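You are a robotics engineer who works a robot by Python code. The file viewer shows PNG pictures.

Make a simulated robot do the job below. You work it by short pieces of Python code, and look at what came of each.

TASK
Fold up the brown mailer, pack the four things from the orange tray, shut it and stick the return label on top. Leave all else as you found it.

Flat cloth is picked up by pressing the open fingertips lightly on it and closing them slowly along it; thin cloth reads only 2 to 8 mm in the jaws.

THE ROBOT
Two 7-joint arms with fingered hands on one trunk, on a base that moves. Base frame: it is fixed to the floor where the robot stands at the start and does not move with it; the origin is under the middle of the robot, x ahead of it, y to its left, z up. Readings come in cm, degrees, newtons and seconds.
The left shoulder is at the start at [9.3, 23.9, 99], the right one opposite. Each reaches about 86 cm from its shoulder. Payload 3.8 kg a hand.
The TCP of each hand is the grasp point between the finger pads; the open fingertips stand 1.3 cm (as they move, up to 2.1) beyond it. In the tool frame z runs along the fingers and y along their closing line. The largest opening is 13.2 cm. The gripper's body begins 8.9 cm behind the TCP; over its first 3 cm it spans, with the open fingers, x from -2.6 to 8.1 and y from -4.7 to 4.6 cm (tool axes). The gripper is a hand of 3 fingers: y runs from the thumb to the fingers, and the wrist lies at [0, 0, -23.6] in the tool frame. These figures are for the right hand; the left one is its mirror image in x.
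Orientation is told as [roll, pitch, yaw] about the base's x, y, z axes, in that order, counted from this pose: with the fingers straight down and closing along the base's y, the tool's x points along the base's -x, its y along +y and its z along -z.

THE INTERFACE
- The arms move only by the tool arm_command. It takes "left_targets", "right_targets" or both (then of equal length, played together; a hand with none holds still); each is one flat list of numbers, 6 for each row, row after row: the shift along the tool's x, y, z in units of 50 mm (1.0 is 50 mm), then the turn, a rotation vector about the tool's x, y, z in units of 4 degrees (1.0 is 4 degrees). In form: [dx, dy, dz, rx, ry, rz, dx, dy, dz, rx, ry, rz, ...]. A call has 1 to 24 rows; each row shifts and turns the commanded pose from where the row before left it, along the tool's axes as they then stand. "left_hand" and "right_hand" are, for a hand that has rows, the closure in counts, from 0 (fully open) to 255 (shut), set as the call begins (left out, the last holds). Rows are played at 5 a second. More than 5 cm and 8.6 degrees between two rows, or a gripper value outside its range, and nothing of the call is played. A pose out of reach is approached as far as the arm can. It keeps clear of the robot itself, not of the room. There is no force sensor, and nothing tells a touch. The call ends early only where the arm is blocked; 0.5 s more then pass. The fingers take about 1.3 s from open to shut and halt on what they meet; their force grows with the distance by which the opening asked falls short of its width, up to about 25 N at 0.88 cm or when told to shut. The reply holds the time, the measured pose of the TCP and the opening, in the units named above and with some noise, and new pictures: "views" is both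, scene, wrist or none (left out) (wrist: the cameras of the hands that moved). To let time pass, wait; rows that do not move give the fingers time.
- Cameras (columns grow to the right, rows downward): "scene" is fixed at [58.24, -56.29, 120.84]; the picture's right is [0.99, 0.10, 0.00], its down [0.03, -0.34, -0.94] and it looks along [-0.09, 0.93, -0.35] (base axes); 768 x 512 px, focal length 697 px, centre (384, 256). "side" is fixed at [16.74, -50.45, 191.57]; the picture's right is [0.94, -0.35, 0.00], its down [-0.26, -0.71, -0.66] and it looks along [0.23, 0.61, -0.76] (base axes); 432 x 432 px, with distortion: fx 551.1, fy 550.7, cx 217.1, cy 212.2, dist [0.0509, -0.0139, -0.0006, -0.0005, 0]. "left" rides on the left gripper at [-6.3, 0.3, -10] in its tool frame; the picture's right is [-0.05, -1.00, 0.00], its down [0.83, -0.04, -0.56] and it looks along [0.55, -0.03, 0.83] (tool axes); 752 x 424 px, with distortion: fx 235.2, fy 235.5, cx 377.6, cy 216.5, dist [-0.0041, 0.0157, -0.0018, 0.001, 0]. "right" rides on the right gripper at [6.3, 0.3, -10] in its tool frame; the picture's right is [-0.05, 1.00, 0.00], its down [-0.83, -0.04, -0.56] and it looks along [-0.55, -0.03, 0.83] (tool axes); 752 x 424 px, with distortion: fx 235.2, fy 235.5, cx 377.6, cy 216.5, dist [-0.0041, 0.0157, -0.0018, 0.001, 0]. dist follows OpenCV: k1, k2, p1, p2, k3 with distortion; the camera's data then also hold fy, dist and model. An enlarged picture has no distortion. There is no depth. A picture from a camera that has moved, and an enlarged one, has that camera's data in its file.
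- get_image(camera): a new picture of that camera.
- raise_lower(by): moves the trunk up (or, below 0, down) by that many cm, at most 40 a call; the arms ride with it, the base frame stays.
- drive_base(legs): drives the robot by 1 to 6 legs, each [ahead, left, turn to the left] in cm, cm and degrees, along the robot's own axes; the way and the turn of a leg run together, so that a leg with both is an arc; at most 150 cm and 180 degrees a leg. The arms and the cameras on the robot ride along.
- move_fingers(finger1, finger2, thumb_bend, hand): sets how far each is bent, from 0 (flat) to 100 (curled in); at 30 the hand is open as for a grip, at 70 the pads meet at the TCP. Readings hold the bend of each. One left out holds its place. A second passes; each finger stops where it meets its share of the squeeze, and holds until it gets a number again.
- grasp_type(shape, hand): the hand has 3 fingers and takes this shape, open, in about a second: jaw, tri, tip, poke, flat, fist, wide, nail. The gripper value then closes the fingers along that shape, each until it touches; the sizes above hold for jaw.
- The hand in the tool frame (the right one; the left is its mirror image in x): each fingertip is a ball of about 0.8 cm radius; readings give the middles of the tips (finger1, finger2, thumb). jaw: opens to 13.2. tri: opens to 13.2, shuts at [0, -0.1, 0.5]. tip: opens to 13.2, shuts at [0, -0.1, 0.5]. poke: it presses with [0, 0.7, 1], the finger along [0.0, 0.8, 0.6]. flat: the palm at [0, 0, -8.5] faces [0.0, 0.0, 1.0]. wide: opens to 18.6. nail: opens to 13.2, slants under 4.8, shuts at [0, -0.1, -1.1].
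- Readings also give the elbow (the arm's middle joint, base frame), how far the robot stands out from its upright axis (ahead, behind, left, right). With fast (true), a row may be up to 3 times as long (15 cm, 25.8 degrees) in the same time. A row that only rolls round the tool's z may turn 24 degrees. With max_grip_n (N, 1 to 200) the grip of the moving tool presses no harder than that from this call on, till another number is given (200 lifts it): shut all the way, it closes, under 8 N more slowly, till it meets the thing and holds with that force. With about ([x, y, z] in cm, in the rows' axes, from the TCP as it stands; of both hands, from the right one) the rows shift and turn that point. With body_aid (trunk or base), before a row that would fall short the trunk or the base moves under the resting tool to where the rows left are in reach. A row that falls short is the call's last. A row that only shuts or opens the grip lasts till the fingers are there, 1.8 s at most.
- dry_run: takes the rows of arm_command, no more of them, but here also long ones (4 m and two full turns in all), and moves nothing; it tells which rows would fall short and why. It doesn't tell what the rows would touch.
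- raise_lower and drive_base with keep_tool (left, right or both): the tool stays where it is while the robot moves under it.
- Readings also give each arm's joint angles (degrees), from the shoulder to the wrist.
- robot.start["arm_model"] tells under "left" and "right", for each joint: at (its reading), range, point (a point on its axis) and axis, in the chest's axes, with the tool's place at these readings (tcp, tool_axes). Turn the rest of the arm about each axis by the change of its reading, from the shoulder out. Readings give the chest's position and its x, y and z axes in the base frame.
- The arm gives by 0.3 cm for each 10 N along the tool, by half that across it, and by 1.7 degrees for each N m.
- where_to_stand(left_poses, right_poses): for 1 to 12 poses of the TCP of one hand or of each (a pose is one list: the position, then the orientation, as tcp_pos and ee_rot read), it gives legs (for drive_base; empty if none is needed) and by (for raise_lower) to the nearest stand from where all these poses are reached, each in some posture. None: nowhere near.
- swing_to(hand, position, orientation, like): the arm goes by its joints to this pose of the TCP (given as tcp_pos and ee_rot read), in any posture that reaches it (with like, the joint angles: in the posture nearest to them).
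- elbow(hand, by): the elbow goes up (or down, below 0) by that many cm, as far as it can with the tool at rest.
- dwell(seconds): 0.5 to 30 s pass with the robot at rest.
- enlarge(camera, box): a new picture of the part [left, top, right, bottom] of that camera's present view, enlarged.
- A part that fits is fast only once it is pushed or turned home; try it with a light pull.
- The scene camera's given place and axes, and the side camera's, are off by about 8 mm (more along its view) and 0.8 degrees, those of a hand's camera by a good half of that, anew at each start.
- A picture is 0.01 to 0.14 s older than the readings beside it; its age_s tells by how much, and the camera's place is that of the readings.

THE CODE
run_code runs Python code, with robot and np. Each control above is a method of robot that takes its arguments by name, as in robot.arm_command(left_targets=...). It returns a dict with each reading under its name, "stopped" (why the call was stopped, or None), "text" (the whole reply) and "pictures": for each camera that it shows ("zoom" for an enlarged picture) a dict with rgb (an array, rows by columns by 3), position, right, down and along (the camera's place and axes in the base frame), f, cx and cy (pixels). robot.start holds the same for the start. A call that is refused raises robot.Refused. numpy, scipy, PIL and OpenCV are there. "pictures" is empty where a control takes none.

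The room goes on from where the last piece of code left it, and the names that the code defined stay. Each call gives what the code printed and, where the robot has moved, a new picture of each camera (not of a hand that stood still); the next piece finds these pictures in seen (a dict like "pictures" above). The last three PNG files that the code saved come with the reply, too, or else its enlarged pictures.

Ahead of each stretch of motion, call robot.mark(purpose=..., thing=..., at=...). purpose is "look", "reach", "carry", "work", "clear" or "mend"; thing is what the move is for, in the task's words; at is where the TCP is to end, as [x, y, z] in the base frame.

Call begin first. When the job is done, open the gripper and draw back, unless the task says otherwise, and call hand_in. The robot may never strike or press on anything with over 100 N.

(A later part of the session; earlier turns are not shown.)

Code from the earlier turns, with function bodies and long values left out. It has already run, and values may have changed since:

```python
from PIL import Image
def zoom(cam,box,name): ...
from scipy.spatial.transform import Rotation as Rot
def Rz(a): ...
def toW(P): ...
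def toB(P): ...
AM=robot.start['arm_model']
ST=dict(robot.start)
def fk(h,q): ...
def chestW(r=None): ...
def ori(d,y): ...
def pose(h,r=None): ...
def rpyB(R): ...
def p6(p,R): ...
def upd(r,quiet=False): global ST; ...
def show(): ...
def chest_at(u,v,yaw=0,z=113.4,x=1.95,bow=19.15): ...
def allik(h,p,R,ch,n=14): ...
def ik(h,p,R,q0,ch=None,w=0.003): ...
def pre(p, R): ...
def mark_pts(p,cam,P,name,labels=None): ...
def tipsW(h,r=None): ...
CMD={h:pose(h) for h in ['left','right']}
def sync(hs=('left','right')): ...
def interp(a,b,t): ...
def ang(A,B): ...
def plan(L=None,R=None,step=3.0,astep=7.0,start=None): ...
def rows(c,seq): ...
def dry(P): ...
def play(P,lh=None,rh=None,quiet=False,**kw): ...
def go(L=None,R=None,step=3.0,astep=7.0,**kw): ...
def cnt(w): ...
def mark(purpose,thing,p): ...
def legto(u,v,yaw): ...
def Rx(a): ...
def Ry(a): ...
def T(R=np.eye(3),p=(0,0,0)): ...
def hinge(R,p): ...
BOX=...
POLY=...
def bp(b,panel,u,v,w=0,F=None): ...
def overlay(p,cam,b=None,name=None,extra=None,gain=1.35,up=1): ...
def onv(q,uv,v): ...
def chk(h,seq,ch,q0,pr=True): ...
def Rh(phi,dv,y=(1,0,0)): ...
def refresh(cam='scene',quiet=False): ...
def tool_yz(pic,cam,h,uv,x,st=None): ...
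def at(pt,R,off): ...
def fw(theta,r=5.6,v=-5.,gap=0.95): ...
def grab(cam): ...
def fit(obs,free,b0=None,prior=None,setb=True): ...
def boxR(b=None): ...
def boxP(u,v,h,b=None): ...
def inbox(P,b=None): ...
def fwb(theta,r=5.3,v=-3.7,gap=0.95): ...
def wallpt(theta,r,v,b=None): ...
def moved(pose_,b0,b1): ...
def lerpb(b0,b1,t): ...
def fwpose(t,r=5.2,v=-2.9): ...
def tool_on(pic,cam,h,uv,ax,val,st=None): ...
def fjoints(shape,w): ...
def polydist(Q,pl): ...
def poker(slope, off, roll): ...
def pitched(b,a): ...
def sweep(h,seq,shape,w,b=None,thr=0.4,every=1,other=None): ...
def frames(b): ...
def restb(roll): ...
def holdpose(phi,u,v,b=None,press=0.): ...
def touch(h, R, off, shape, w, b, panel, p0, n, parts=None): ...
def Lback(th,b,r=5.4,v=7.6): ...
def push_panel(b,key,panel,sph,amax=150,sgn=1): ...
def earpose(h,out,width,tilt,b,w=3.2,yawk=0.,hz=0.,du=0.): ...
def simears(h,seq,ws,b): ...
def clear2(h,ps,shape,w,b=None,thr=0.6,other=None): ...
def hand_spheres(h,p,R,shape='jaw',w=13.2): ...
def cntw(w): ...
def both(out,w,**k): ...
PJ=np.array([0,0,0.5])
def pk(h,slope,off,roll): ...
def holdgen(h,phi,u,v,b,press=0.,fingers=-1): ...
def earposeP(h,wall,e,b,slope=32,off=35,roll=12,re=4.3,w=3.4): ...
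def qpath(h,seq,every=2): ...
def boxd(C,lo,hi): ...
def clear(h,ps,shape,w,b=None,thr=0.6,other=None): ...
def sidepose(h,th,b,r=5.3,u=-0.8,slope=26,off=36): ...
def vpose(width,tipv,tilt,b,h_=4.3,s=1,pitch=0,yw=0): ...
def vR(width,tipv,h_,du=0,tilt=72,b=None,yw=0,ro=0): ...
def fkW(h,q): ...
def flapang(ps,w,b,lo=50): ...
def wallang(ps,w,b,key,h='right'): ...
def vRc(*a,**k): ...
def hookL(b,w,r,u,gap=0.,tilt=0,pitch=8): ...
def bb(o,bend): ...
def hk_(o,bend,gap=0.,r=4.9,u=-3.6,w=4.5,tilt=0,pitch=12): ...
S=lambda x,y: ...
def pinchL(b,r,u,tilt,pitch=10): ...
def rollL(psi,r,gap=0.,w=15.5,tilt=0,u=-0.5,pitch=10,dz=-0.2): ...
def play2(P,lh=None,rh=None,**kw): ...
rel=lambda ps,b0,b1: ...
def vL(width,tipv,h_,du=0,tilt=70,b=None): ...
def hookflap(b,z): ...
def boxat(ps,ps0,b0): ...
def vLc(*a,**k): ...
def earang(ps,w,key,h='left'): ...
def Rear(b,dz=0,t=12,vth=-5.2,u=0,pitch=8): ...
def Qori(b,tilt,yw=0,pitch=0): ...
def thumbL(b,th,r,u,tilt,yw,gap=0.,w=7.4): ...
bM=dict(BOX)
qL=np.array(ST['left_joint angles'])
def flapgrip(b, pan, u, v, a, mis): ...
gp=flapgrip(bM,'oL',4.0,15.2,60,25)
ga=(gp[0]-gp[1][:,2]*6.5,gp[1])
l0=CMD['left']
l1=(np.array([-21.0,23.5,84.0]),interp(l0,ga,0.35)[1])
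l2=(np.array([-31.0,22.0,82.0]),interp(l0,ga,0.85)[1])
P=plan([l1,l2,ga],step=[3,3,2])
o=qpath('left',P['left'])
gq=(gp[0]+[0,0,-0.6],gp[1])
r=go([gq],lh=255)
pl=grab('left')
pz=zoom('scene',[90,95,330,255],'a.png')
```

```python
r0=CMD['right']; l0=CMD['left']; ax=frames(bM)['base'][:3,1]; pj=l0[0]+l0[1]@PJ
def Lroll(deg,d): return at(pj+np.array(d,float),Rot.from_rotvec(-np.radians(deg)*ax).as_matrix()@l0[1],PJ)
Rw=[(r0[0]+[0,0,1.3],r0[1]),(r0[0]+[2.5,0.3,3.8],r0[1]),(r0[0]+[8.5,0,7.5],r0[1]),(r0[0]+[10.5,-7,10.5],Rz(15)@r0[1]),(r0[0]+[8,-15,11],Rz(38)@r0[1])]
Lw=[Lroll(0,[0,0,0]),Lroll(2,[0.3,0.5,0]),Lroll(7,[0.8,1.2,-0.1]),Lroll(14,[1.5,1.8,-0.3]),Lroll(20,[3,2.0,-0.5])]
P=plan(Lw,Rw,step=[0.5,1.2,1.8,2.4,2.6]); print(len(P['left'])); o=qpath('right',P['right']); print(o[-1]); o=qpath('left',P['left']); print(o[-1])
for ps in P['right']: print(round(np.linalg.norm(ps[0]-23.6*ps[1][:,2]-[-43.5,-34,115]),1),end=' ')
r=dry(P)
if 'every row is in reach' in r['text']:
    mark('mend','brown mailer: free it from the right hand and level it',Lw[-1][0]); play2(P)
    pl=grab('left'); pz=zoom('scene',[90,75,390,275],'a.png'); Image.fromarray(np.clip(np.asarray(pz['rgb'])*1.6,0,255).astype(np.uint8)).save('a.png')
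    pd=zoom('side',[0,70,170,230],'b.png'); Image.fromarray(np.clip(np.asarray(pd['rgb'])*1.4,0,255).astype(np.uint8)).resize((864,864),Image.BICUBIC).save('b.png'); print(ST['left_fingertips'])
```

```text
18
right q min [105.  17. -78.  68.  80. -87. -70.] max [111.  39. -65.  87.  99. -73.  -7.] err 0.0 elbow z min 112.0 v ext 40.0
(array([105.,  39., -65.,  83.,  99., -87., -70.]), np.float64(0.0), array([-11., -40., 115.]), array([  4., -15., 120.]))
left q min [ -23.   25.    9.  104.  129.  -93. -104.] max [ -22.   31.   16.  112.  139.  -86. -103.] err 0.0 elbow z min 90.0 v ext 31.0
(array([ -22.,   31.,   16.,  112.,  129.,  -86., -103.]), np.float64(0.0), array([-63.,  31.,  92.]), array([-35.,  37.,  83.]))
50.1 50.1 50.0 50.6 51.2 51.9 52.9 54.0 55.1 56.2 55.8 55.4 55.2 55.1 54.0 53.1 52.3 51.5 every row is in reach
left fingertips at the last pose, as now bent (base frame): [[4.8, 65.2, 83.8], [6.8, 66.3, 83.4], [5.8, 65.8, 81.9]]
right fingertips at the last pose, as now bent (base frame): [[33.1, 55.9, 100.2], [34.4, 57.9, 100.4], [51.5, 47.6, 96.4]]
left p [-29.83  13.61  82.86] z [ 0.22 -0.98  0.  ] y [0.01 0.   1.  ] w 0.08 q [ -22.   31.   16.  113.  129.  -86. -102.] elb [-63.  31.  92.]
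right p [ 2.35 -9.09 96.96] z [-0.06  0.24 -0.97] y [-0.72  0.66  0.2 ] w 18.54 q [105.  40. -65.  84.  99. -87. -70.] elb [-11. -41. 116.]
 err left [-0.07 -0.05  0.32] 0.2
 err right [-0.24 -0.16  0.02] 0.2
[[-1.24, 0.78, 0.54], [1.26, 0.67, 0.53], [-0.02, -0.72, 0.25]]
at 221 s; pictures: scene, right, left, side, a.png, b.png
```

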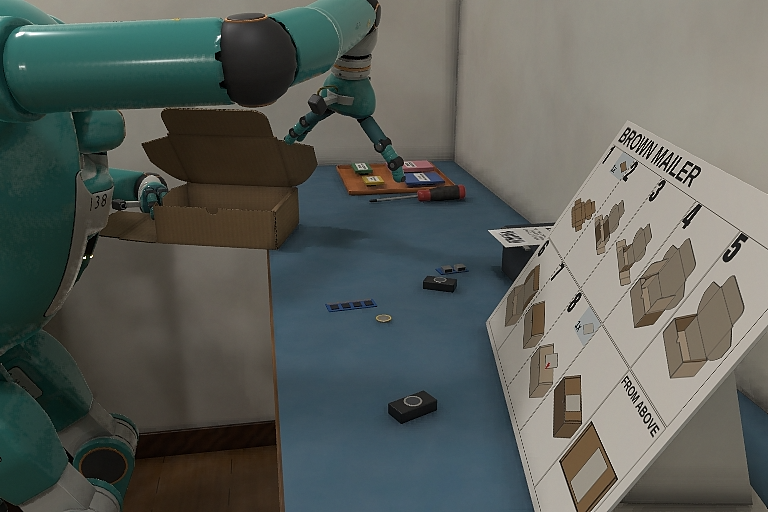

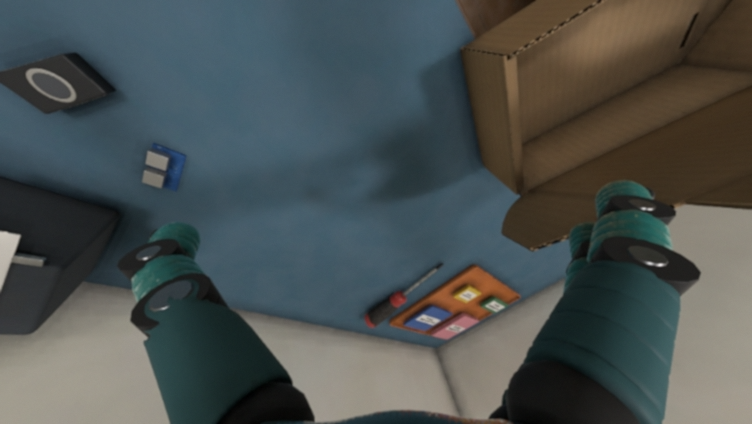

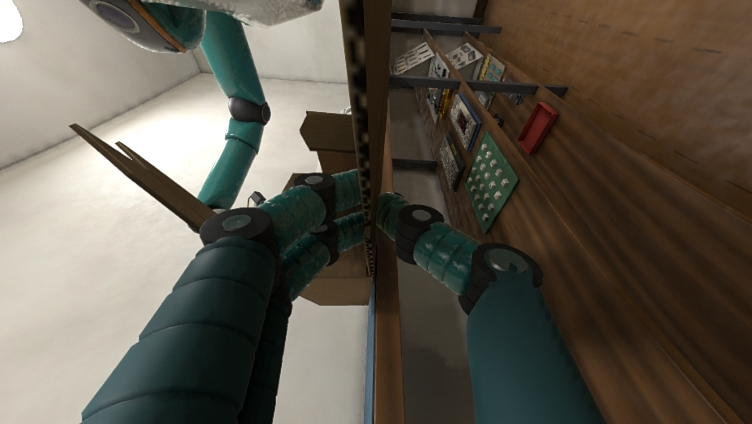

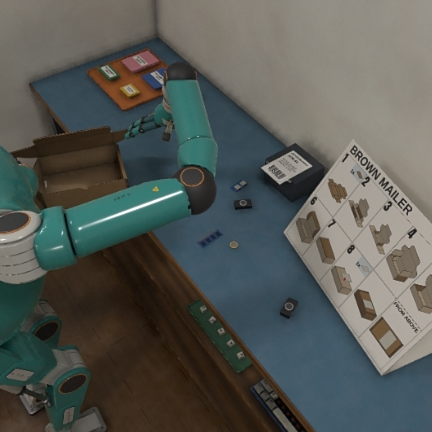

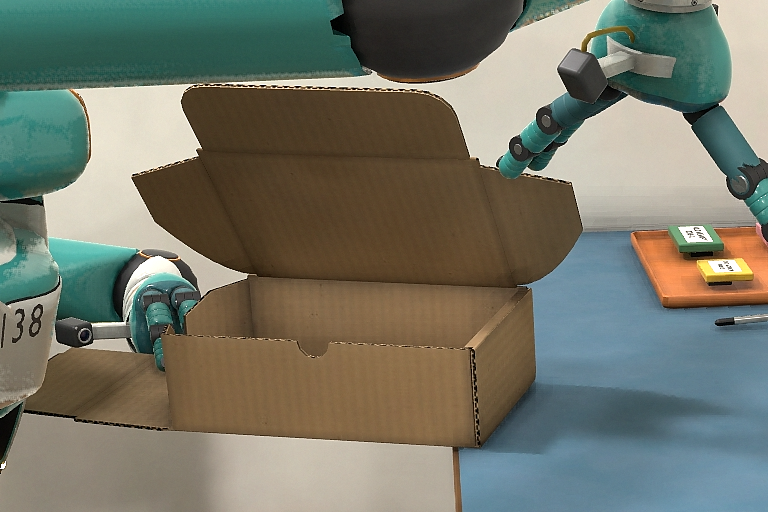

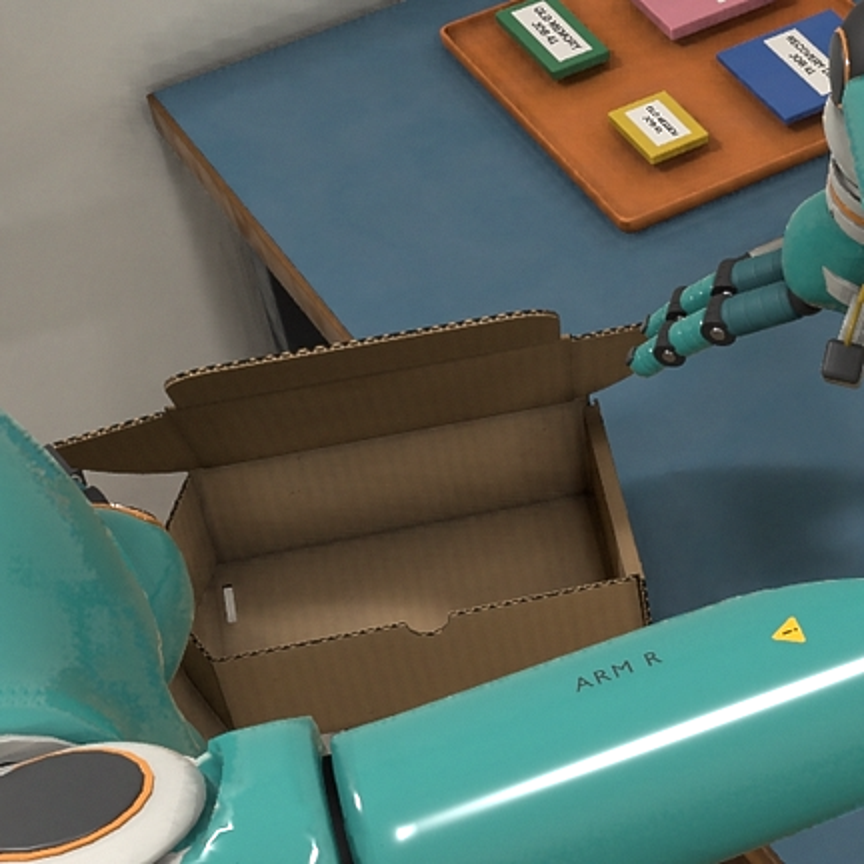

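```python
obs=[(pz,'scene','base',(-6.8,-10.9,-.14),(478,447)),(pz,'scene','F',(-13.35,-10.5,-.1),(470,348)),(pz,'scene','F',(-13.35,10.5,-.1),(163,333)),(pz,'scene','F',(-6.7,10.5,-.1),(168,430)),(pz,'scene','base',(6.8,-10.9,-.14),(536,380)),
(pz,'scene','B',(13.4,-9.65,0),(517,287)),(pz,'scene','lid',(26.35,-9.65,0),(477,160)),(pz,'scene','lid',(26.35,9.65,0),(198,151)),(pz,'scene','dL',(23.55,15.5,0),(133,174)),(pz,'scene','dR',(23.55,-15.5,0),(572,184)),(pz,'scene','tuck',(31.9,8.7,0),(184,92)),(pz,'scene','oL',(-6.78,17.55,0),(77,419)),
(pd,'side','F',(-13.35,10.5,0),S(218,661)),(pd,'side','F',(-13.35,-10.5,0),S(640,577)),(pd,'side','B',(13.4,-10.5,0),S(592,398)),(pd,'side','base',(2.15,10.15),S(232,623)),(pd,'side','base',(4.87,10.15),S(228,584)),(pd,'side','dL',(23.55,15.5,0),S(52,447)),(pd,'side','tuck',(26.35,9.25,0),S(168,407)),(pd,'side','tuck',(26.35,-9.25,0),S(560,338))]
b=fit(obs,['u','v','z','yaw','pitch','roll','F','B','lid','tuck','oL','dR','dL'],dict(BOX,u=-17,v=3,z=82.5,pitch=0,lid=33))
overlay(pz,'scene',name='a.png',gain=1.6); overlay(pd,'side',name='b.png',up=2); pr=grab('right'); overlay(pr,'right',name='c.png',up=1.5)
for k in ('base','lid','dR'): print(k,[bp(b,k,*x).round(1).tolist() for x in POLY[k]])
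print(clear('right',pose('right'),'wide',18.5,b,5.0),inbox(tipsW('left')).round(2))
```

```text
{'u': np.float64(-16.89), 'v': np.float64(4.17), 'z': np.float64(82.59), 'yaw': np.float64(71.01), 'pitch': np.float64(-1.83), 'roll': np.float64(0.02), 'F': np.float64(92.11), 'B': np.float64(85.52), 'lid': np.float64(38.0), 'tuck': np.float64(2.18), 'oL': np.float64(2.66), 'dR': np.float64(-6.18), 'dL': np.float64(-0.41)} res cm [0.15 0.09 0.1  0.31 0.03 0.08 0.11 0.09 0.14 0.01 0.16 0.17 0.19 0.25 0.19 0.1  0.13 0.16 0.44 0.06]
base [[-8.8, -5.7, 82.4], [-4.5, 7.0, 82.8], [-25.0, 14.0, 82.8], [-29.3, 1.4, 82.4]]
lid [[-5.5, 7.7, 89.5], [-7.9, 0.6, 100.1], [-26.2, 6.8, 100.1], [-23.7, 13.9, 89.5]]
dR [[-5.6, 7.6, 89.7], [-4.3, 7.1, 90.0], [-2.8, 5.9, 91.2], [-1.6, 4.5, 92.7], [-0.9, 3.2, 94.5], [-1.7, 0.7, 98.1], [-7.8, 0.9, 99.5]]
{'lid': ('f2_tip', 3.69), 'tuck': ('f1_tip', 3.7), 'dR': ('f2_tip', 2.25)} [[ 3.61 16.08  1.06]
 [ 4.93 13.95  0.94]
 [ 4.49 15.2  -0.45]]
at 221 s; pictures: a.png, b.png, c.png
```

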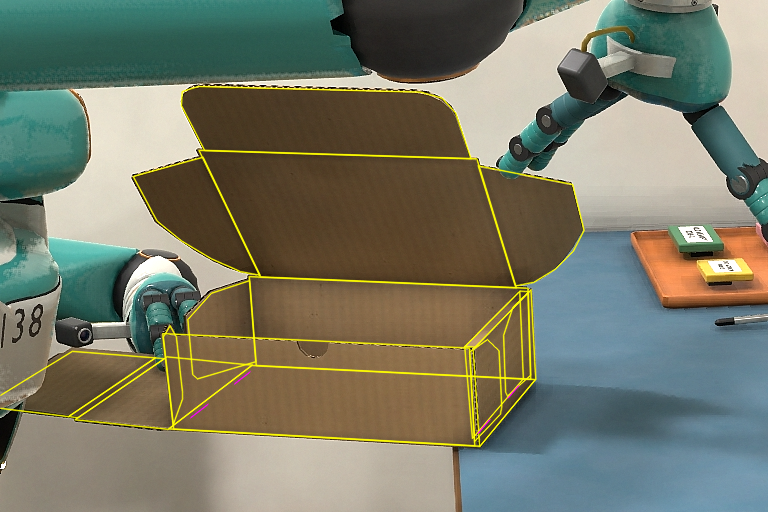

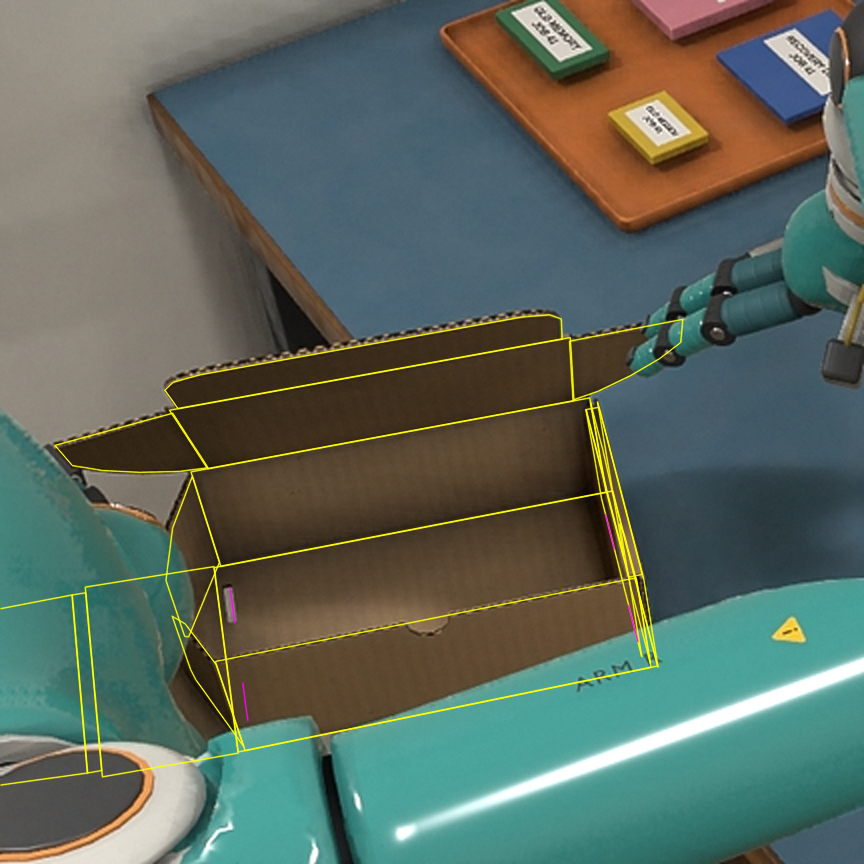

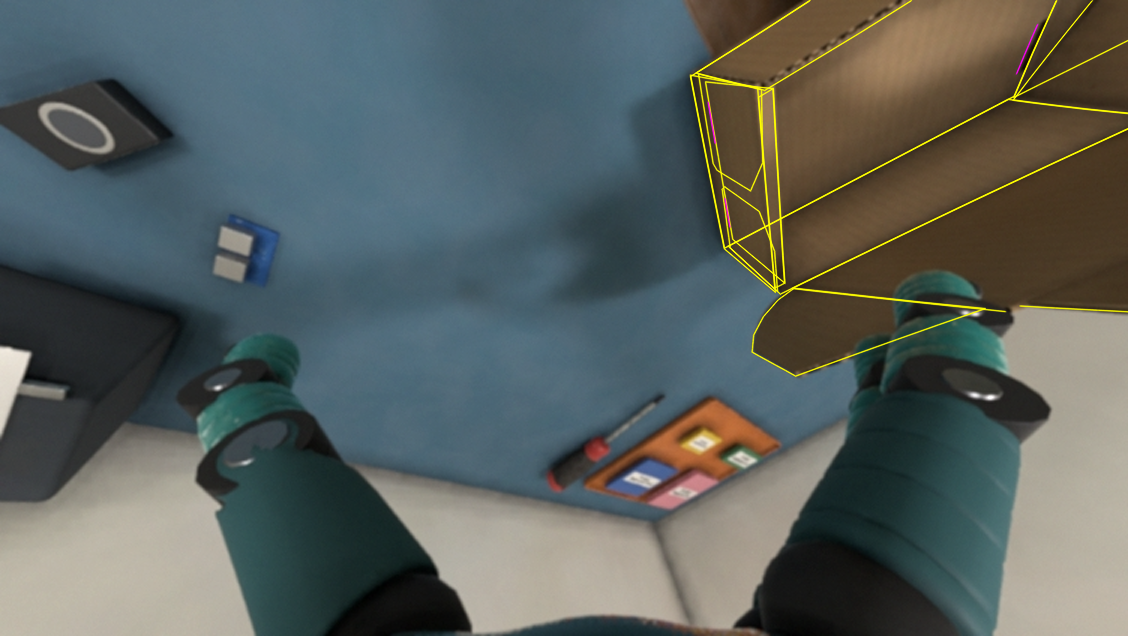

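```python
BOX.update(F=90.5,B=87,lid=37.5); b=dict(BOX); l0=CMD['left']; r0=CMD['right']
bN=dict(b,u=-1.5,v=4.7,z=82.3,pitch=0,roll=0,oL=1)
lT=(l0[0]+[bN['u']-b['u'],bN['v']-b['v'],-0.15],l0[1]); print(clear('left',lT,'wide',5,bN,2.0))
hr=holdgen('right',30,0.8,0,bN,press=1.0,fingers=1); hA=(hr[0]-hr[1][:,2]*12.5,hr[1]); hB=(hr[0]-hr[1][:,2]*4,hr[1])
r1=(np.array([-1.5,-10.5,96.5]),interp(r0,hA,0.55)[1])
P=plan([interp(l0,lT,0.4),lT],[r1,hA],step=[1.4,1.4],astep=6); n=len(P['left']); print(n,hA[0])
def boxat2(ps,ps0,b0): 
    d=ps[0]-ps0[0]; return dict(b0,u=b0['u']+d[0],v=b0['v']+d[1])
bs=[boxat2(p,l0,b) for p in P['left']]
sweep('right',P['right'],'wide',15,bs,2.5,every=2); P2=plan(R=[hB,hr],step=[2.2,0.7],start={'right':hA}); sweep('right',P2['right'],'wide',13.2,bN,1.8,every=2)
o=qpath('right',P['right']+P2['right']); print(o[-1]); o=qpath('left',P['left']); print(o[-1])
```

```text
{'eBL': ('f2_tip', 1.63)}
13 [-2.83 -0.61 93.63]
   right 0 {'F': ('f1_tip', 1.64)}
   right 2 {'F': ('f1_m', 1.23), 'bR': ('th_d', 1.52), 'iR': ('th_d', 1.52)}
   right 4 {'base': ('th_tip', 1.7), 'F': ('f1_m', 1.11), 'iR': ('th_d', 1.62)}
   right 6 {'base': ('th_tip', 0.55), 'F': ('f1_p', 1.16), 'iR': ('th_d', 1.67), 'table': ('th_tip', 0.96)}
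   right 8 {'base': ('th_tip', -0.61), 'F': ('f1_p', 1.06), 'iR': ('th_d', 1.72), 'table': ('th_tip', -0.2)}
   right 9 {'base': ('f1_tip', -0.74), 'F': ('f1_p', 0.95), 'iR': ('th_d', 1.75), 'table': ('th_tip', -0.78)}
right q min [ 91.  25. -72.  88.  71. -85. -78.] max [103.  51. -61. 106.  98. -58. -71.] err 0.0 elbow z min 105.0 v ext 47.0
(array([ 91.,  25., -72.,  89.,  71., -58., -78.]), np.float64(0.0), array([-11., -35., 105.]), array([ -4.,  -6., 103.]))
left q min [ -20.   31.   11.   96.  128.  -85. -101.] max [  4.  36.  16. 112. 129. -82. -94.] err 0.0 elbow z min 87.0 v ext 33.0
(array([  4.,  36.,  11.,  96., 128., -82., -94.]), np.float64(0.0), array([-49.,  33.,  87.]), array([-19.,  37.,  82.]))
at 221 s; pictures: none, as the robot has not moved
```

```python
mark('mend','brown mailer: slide it back onto the table',lT[0]); play2(P,rh=cntw(13.2)); BOX.update(bN)
pr=grab('right'); overlay(pr,'right',name='c.png',up=1.5,extra=tipsW('right')); pz=zoom('scene',[150,75,420,275],'a.png'); overlay(pz,'scene',name='a.png',gain=1.6)
```

```text
left p [-14.2   14.18  82.65] z [ 0.21 -0.98 -0.  ] y [0.01 0.   1.  ] w 0.09 q [  4.  37.  10.  96. 128. -81. -94.] elb [-49.  34.  87.]
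right p [-3.   -0.61 93.55] z [ 0.13  0.48 -0.87] y [-0.94  0.33  0.04] w 13.16 q [ 96.  39. -65. 106.  79. -67. -73.] elb [-11. -41. 111.]
 err left [ 0.17 -0.01  0.26] 0.1
 err right [-0.17 -0.01 -0.08] 0.3
at 224 s; pictures: scene, right, left, side, c.png, a.png
```

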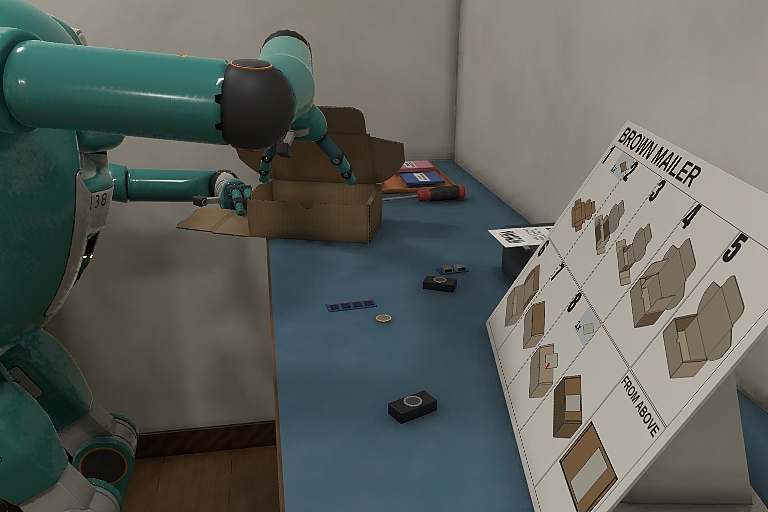

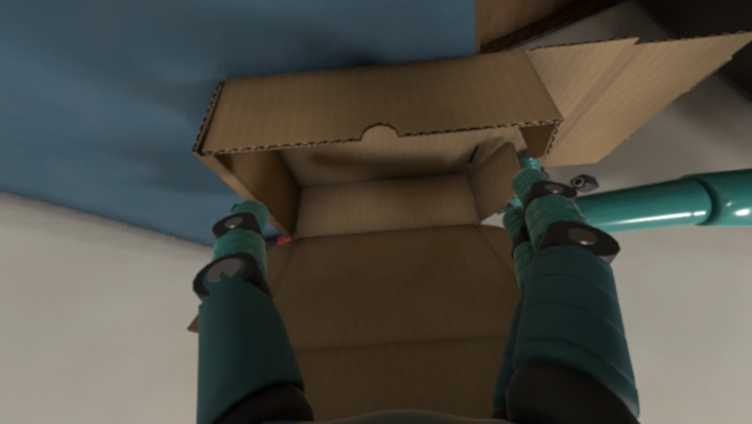

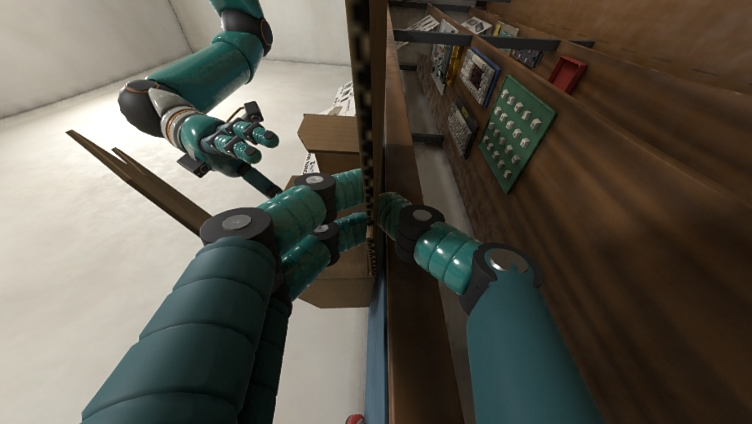

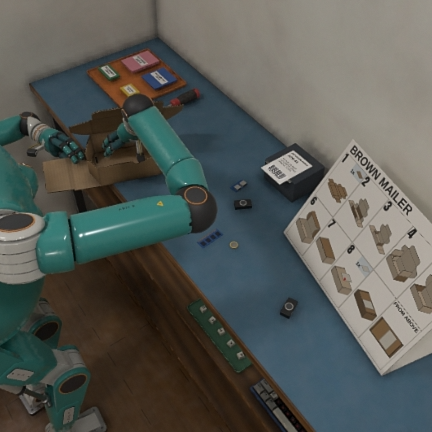

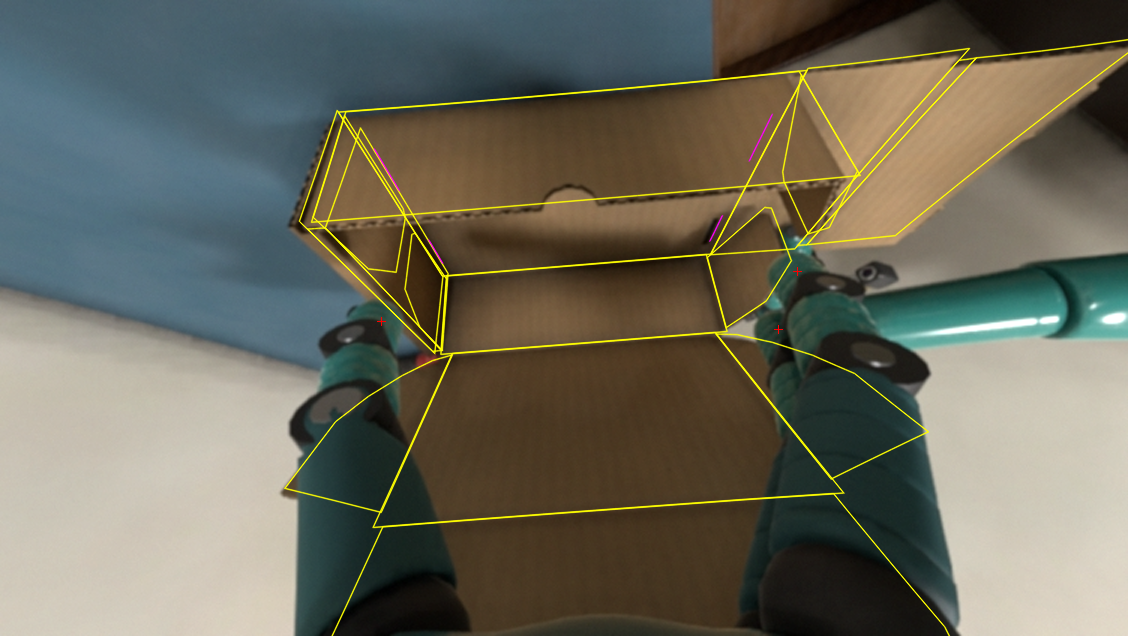

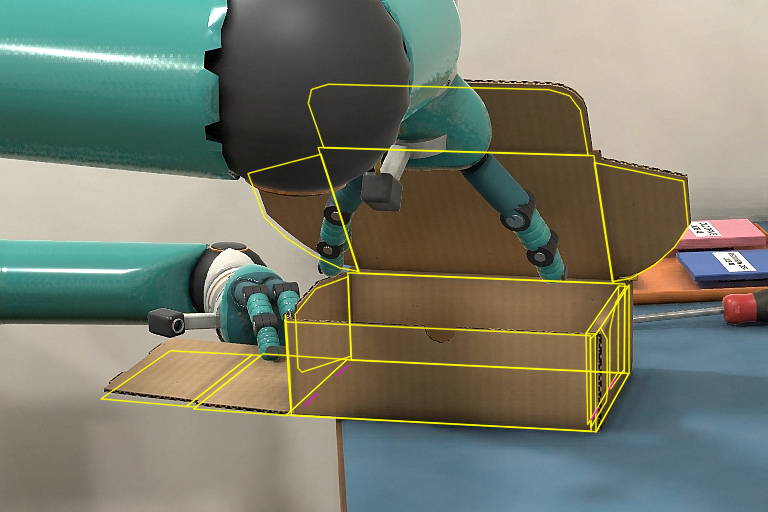

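```python
BOX.update(u=-1.25,v=4.8,z=82.2,oL=2); b=dict(BOX)
hr=holdgen('right',30,1.0,-0.2,b,press=1.0,fingers=1); hB=(hr[0]-hr[1][:,2]*3.5,hr[1])
bW=dict(b,u=-2.5,v=1.5,yaw=22,oL=0.5); hrW=moved(hr,b,bW)
def forkL(b,lid,r=10.5,v=7.8,gap=0.,w=5.0,roll=None):
    bb_=dict(b,lid=lid); F=frames(bb_); a=b['B']+lid-90; roll=0.55*a-4 if roll is None else roll
    R=boxR(b)@Ry(-roll)@ori([0,-np.sin(np.radians(84)),-np.cos(np.radians(84))],[1,0,0]); J=fjoints('wide',w)
    return at(bp(bb_,'lid',13.4+r,v,1.0+gap,F),R,[0,-J[3,0],J[3,1]]),bb_
fk0,_=forkL(bW,37.5,10.0,20.0,1.9); fk1,_=forkL(bW,37.5,10.0,8.0,1.6)
l0=CMD['left']; l1=(l0[0]-l0[1][:,2]*5.5+[-0.5,0,0],l0[1]); l2=(np.array([-16.5,24.5,91.0]),interp(l0,fk0,0.35)[1]); l3=(np.array([-13,26.0,97.0]),interp(l0,fk0,0.8)[1])
PA=plan(R=[hB,hr],step=[2.3,0.7]); 
PB=plan([l1,l2],step=[1.6,2.6]); 
PC=plan([l3,fk0],[interp(hr,hrW,0.55),hrW],step=2.0,astep=4.0,start={'left':l2,'right':hr})
bs=[boxat(p,hr,b) for p in PC['right']]; print(len(PC['left']),fk0[0])
sweep('left',PB['left'][1:],'wide',5,b,1.8); sweep('left',PC['left'],'wide',5,bs,2.5,other=[('right',*p,'wide',13.2) for p in PC['right']])
print(clear('left',fk1,'wide',5,bW,2,('right',*hrW,'wide',13.2)))
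lids=[30,20,10,0,-10,-20,-30,-40,-48]; fs=[forkL(bW,x,10.0,8.0) for x in lids]
sweep('left',[f[0] for f in fs],'wide',5,[f[1] for f in fs],0.7,other=('right',*hrW,'wide',13.2))
o=qpath('left',PB['left']+PC['left']+[fk1]+[f[0] for f in fs]); print(o[-6],o[-1]); o=qpath('right',PA['right']+PC['right']); print(o[-1])
```

```text
15 [-8.19 21.36 96.4 ]
{'lid': ('th_tip', 1.66), 'dL': ('th_p', 1.51)}
   left 0 {'lid': ('th_tip', 0.06), 'dL': ('th_p', 0.11)}
   left 1 {'lid': ('th_tip', 0.06), 'dL': ('th_p', 0.16)}
   left 2 {'lid': ('th_tip', 0.06), 'dL': ('th_p', 0.21)}
   left 3 {'lid': ('th_tip', 0.06), 'dL': ('th_p', 0.26)}
   left 4 {'lid': ('th_tip', 0.06), 'dL': ('th_p', 0.31)}
   left 5 {'lid': ('th_tip', 0.06), 'dL': ('th_p', 0.35)}
   left 6 {'lid': ('th_tip', 0.06), 'dL': ('th_p', 0.39)}
   left 7 {'lid': ('th_tip', 0.06), 'dL': ('th_p', 0.43)}
   left 8 {'lid': ('th_tip', 0.06), 'dL': ('th_p', 0.46)}
left q min [-13.  37. -30.  69. 129. -87. -96.] max [ 50.  73.  24. 110. 159. -40.  27.] err 0.0 elbow z min 87.0 v ext 45.0
(array([ 21.,  72.,  -8., 110., 151., -40.,  -5.]), np.float64(0.0), array([-38.,  44., 102.]), array([-10.,  33., 100.])) (array([ 50.,  64., -30.,  69., 157., -63.,  27.]), np.float64(0.0), array([-27.,  39., 101.]), array([ 3., 38., 96.]))
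right q min [ 87.  21. -72.  87.  42. -83. -79.] max [ 96.  36. -67. 102.  78. -58. -15.] err 0.0 elbow z min 102.0 v ext 40.0
(array([ 87.,  21., -71., 100.,  42., -83., -15.]), np.float64(0.0), array([-12., -33., 102.]), array([-12.,  -4., 103.]))
at 224 s; pictures: none, as the robot has not moved
```

```python
mark('mend','brown mailer: hold the base down',hr[0]); play2(PA,quiet=True); print('press',pose('right')[0]-CMD['right'][0])
assert (pose('right')[0]-CMD['right'][0])[2]>0.45
mark('clear','brown mailer: left side flap',l2[0]); play2({'left':[l0]+PB['left']},lh=cntw(5.0),quiet=True)
mark('mend','brown mailer: turn it back and reach for the lid',hrW[0]); play2(PC); BOX.update(bW)
pr=grab('right'); overlay(pr,'right',name='c.png',up=1.5); pl=grab('left'); overlay(pl,'left',name='b.png',up=1.5); pd=zoom('side',[50,70,220,230],'a.png'); overlay(pd,'side',name='a.png',up=2)
```

```text
press [-0.35 -0.16  0.8 ]
left p [-8.18 21.1  96.56] z [ 0.4  -0.91 -0.1 ] y [0.9  0.36 0.26] w 5.01 q [  1.  59.  20. 106. 141. -63.  -4.] elb [-47.  42.  97.]
right p [-1.69  1.87 83.66] z [ 0.46  0.23 -0.86] y [-0.39  0.92  0.03] w 13.17 q [ 89.  22. -72. 102.  42. -82. -14.] elb [-11. -33. 104.]
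 err left [ 0.01 -0.26  0.16] 0.0
 err right [-0.19  0.18  0.85] 1.5
at 235 s; pictures: scene, right, left, side, c.png, b.png, a.png
```

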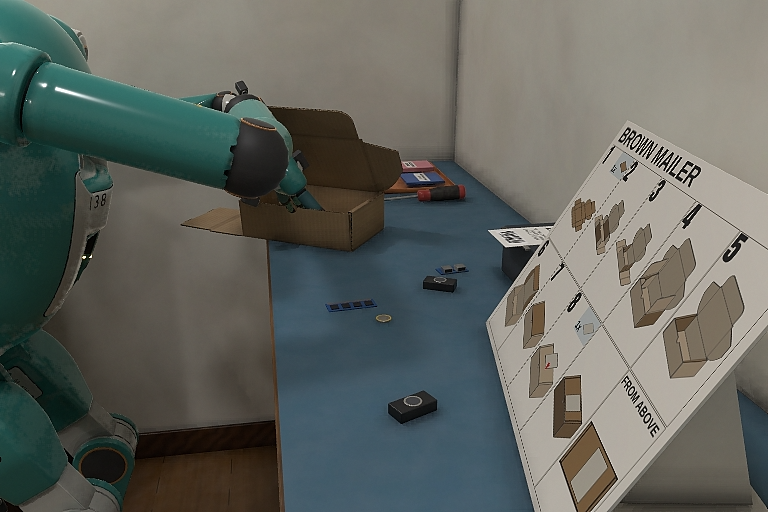

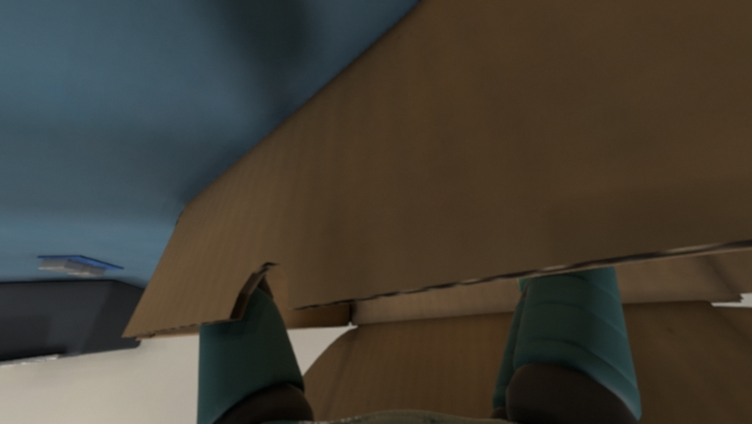

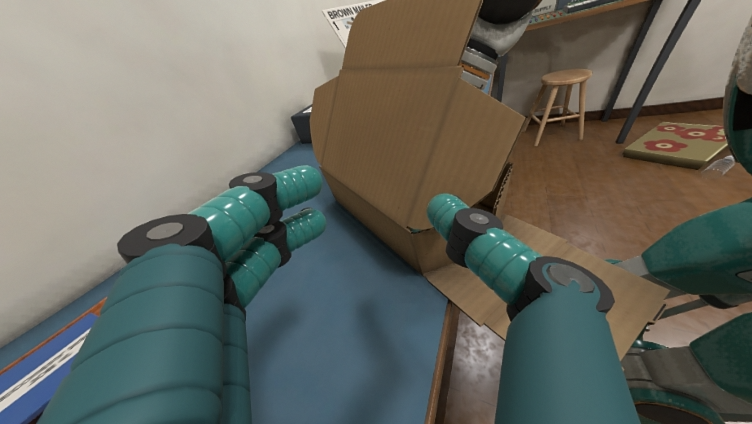

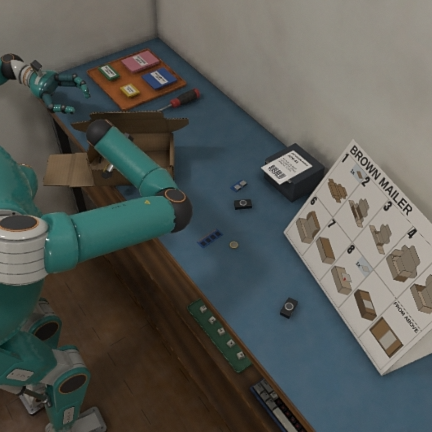

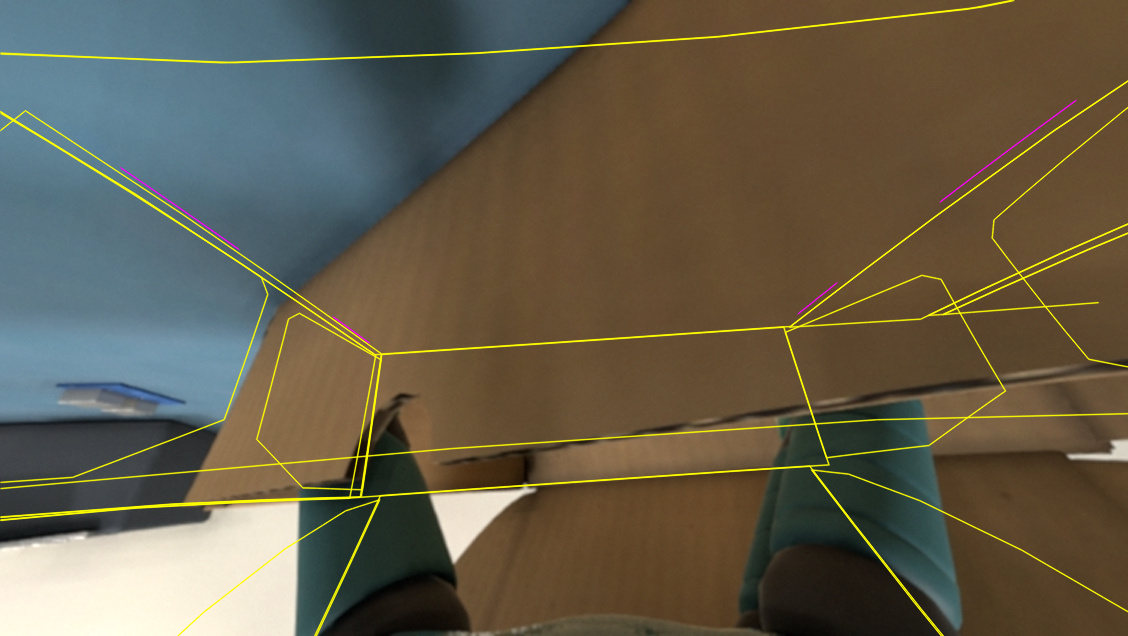

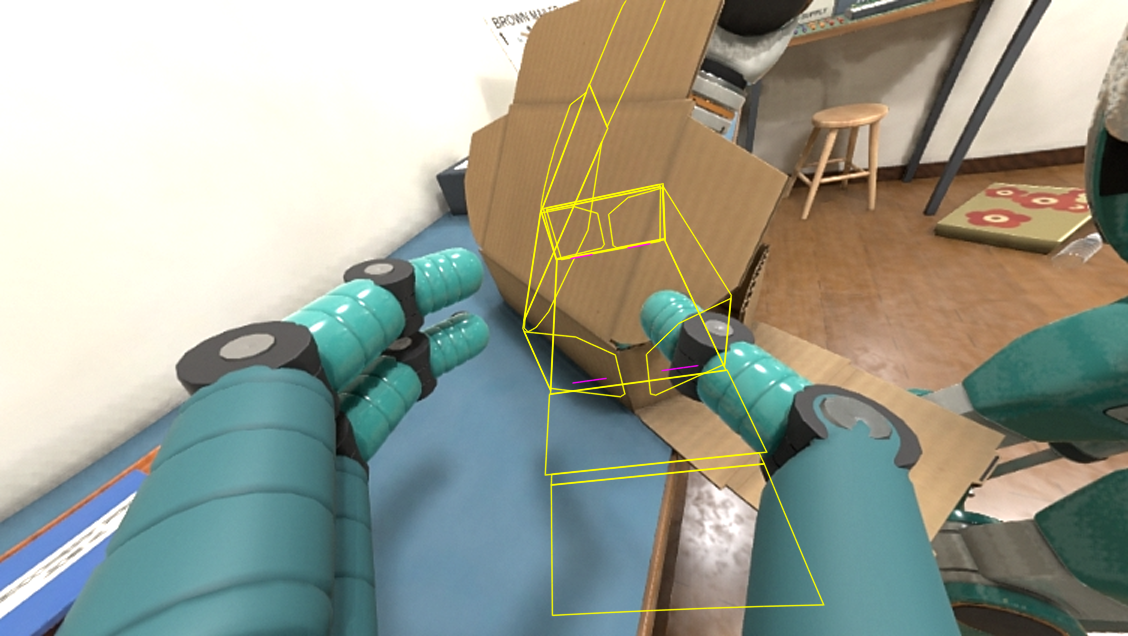

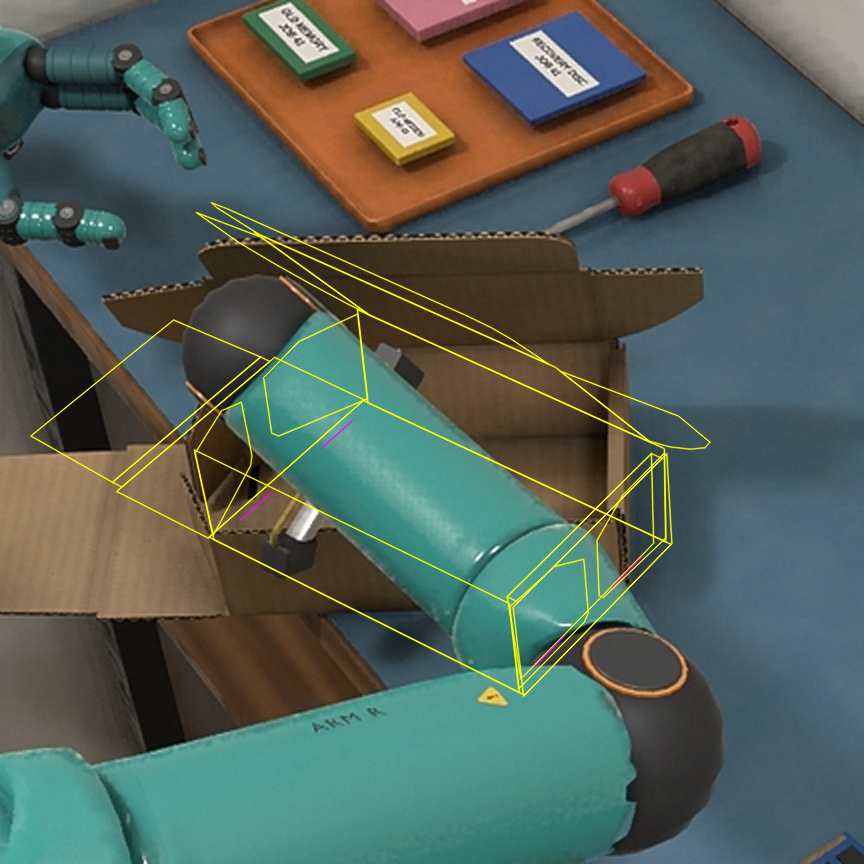

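```python
pz=zoom('scene',[170,95,420,262],'z0.png'); Image.fromarray(np.clip(np.asarray(pz['rgb'])*1.6,0,255).astype(np.uint8)).save('z0.png')
obs=[(pl,'left','dL',(23.55,15.5,-.1),(526,118)),(pl,'left','lid',(26.35,9.65,-.1),(461,67)),(pl,'left','lid',(26.35,-9.65,-.1),(341,70)),(pl,'left','B',(6.7,10.5,-.1),(422,272)),(pl,'left','B',(13.4,10.5,-.1),(412,233)),(pl,'left','iL',(-6.05,24.7),(668,291)),(pl,'left','oL',(6.78,17.55),(481,325)),
(pd,'side','dL',(23.55,15.5,0),S(104,298)),(pd,'side','dR',(23.55,-15.5,0),S(703,271)),(pd,'side','tuck',(26.35,-9.25,0),S(579,270)),(pd,'side','B',(13.4,-10.5,0),S(622,343)),(pd,'side','oL',(-6.78,17.55),S(96,616)),(pd,'side','F',(-6.7,10.5),S(226,614)),(pd,'side','F',(-13.35,10.5,0),S(215,531)),
(seen['scene'],'scene','base',(-6.8,-10.9,-.14),(352,250)),(seen['scene'],'scene','base',(6.8,-10.9,-.14),(384,229))]
b=fit(obs,['u','v','yaw','F','B','lid','oL','dL'],dict(BOX,yaw=60))
overlay(pl,'left',name='b.png',up=1.5); overlay(pd,'side',name='a.png',up=2); overlay(pz,'scene',name='z0.png',gain=1.6,extra=tipsW('right'))
print(inbox(tipsW('right')).round(2),clear('right',pose('right'),'wide',13.2,b,1.5))
```

```text
{'u': np.float64(-2.06), 'v': np.float64(2.85), 'yaw': np.float64(56.95), 'F': np.float64(86.99), 'B': np.float64(85.83), 'lid': np.float64(37.43), 'oL': np.float64(-0.38), 'dL': np.float64(0.8)} res cm [0.06 0.07 0.07 0.3  0.07 0.02 0.1  0.03 0.05 0.07 0.24 0.13 0.29 0.27 0.47 0.13]
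[[ 2.84  5.81  0.64]
 [ 4.55  4.55  1.87]
 [-4.55 -7.16  0.7 ]] {'base': ('f1_tip', -0.27), 'F': ('th_m', -0.39), 'B': ('f2_tip', 1.32), 'table': ('f1_tip', 0.04)}
at 235 s; pictures: b.png, a.png, z0.png
```

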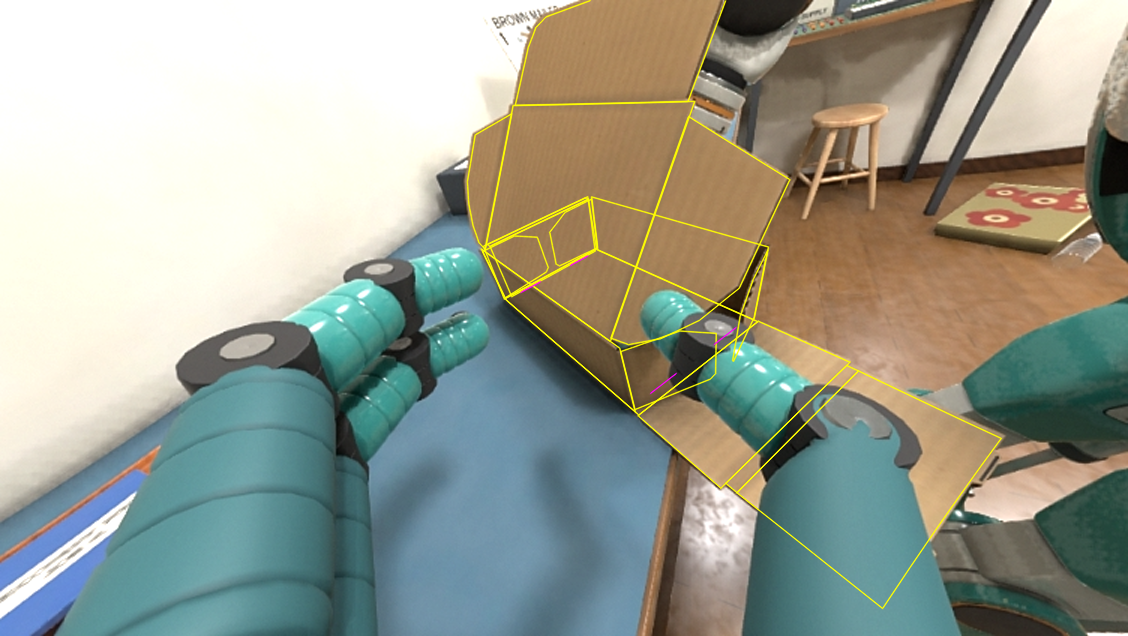

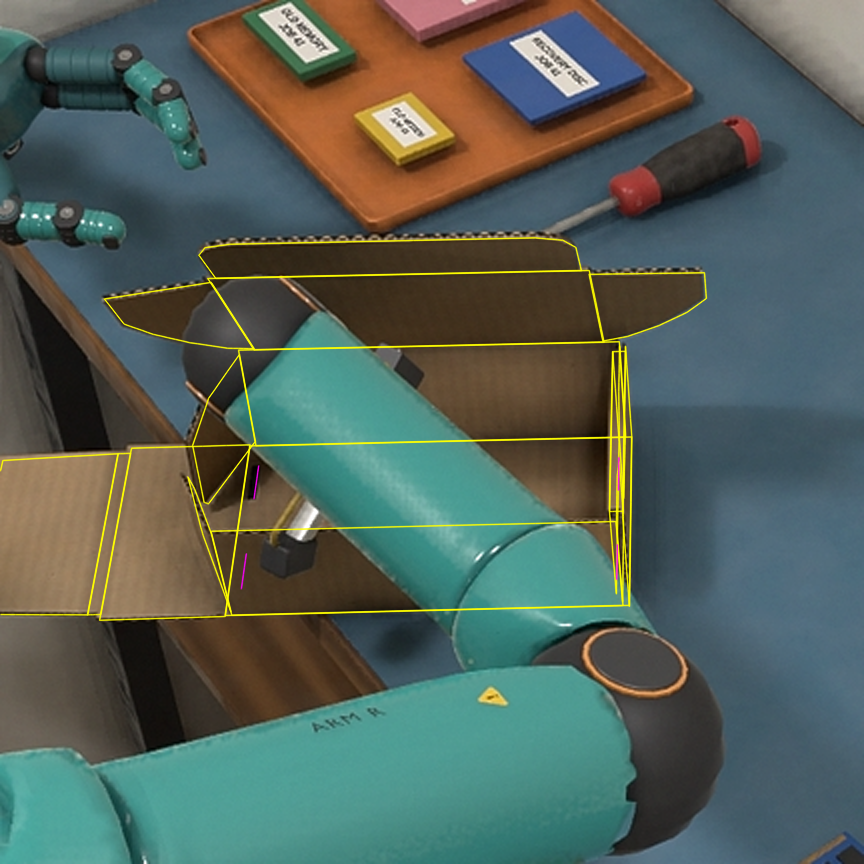

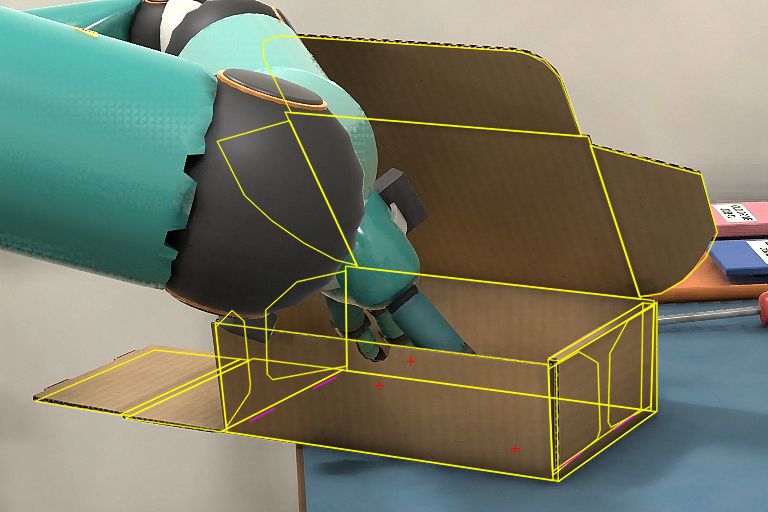

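```python
def forkL(b,lid,r=10.0,v=8.0,gap=0.,w=5.0,off=0,tilt=84):
    bb_=dict(b,lid=lid); F=frames(bb_); a=b['B']+lid-90; roll=0.6*a-2
    R=boxR(b)@Ry(-roll)@Rz(-off)@ori([0,-np.sin(np.radians(tilt)),-np.cos(np.radians(tilt))],[1,0,0]); J=fjoints('wide',w)
    return at(bp(bb_,'lid',13.4+r,v,1.0+gap,F),R,[0,-J[3,0],J[3,1]]),bb_
oth=('right',*pose('right'),'wide',13.2); l0=CMD['left']
fk0,_=forkL(b,37.4,9.3,18.5,3.2,off=14); fk1,_=forkL(b,37.4,9.3,13,2.6,off=14); fk2,_=forkL(b,37.4,9.3,8.2,1.0,off=12)
lids=[32,24,16,8,0,-8,-16,-24,-32,-40,-46]; fs=[forkL(b,x,9.3,8.2,off=np.interp(x,[-46,32],[8,12])) for x in lids]
P=plan([fk0,fk1,fk2],step=[2.5,2,1.6]); print(len(P['left'])); sweep('left',P['left'],'wide',5,b,0.8,other=oth)
sweep('left',[f[0] for f in fs],'wide',5,[f[1] for f in fs],0.3,other=oth)
seq=P['left']+[f[0] for f in fs]; o=qpath('left',seq,1)
for x,ps in list(zip(o,seq))[::3]: print(x[0],x[2],round(np.linalg.norm(ps[0]-23.6*ps[1][:,2]-[-43.5,13.8,115]),1))
r=dry({'left':seq})
```

```text
12
   left 10 {'dL': ('th_p', 0.43)}
   left 11 {'dL': ('th_p', -0.64)}
   left 0 {'lid': ('th_tip', 0.06), 'dL': ('th_p', -0.9)}
   left 1 {'lid': ('th_tip', 0.06), 'dL': ('th_p', -0.82)}
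   left 2 {'lid': ('th_tip', 0.06), 'dL': ('th_p', -0.75)}
   left 3 {'lid': ('th_tip', 0.06), 'dL': ('th_p', -0.67)}
   left 4 {'lid': ('th_tip', 0.06), 'dL': ('th_p', -0.71)}
   left 5 {'lid': ('th_tip', 0.06), 'dL': ('th_p', -0.73)}
   left 6 {'lid': ('th_tip', 0.06), 'dL': ('th_p', -0.72)}
   left 7 {'lid': ('th_tip', 0.06), 'dL': ('th_p', -0.69)}
   left 8 {'lid': ('th_tip', 0.06), 'dL': ('th_p', -0.65)}
   left 9 {'lid': ('th_tip', 0.06), 'dL': ('th_p', -0.59)}
   left 10 {'lid': ('th_tip', 0.06), 'dL': ('th_p', -0.54)}
left q min [-30.  53.  -5. 110. 116. -56.  -3.] max [  2.  85.  26. 144. 148.   9.  32.] err 0.0 elbow z min 96.0 v ext 46.0
[ -6.  57.  23. 114. 139. -56.  -3.] [-51.  42.  97.] 38.6
[-24.  53.  25. 137. 126. -33.   4.] [-59.  40.  99.] 28.3
[-24.  64.  16. 143. 117. -13.  13.] [-56.  43. 103.] 25.5
[-14.  79.   5. 141. 118.   2.  18.] [-48.  46. 107.] 26.4
[ -6.  81.   2. 137. 124.   1.  19.] [-46.  46. 107.] 28.3
[ -5.  71.   9. 129. 132. -12.  23.] [-48.  45. 102.] 31.8
[ -2.  65.  10. 121. 140. -21.  27.] [-48.  43.  99.] 35.9
[  1.  60.   8. 112. 146. -28.  31.] [-47.  42.  97.] 40.0
every row is in reach
left fingertips at the last pose, as now bent (base frame): [[34.5, 83.9, 93.5], [33.9, 82.8, 91.5], [31.5, 78.3, 96.0]]
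at 235 s; pictures: scene, side
```

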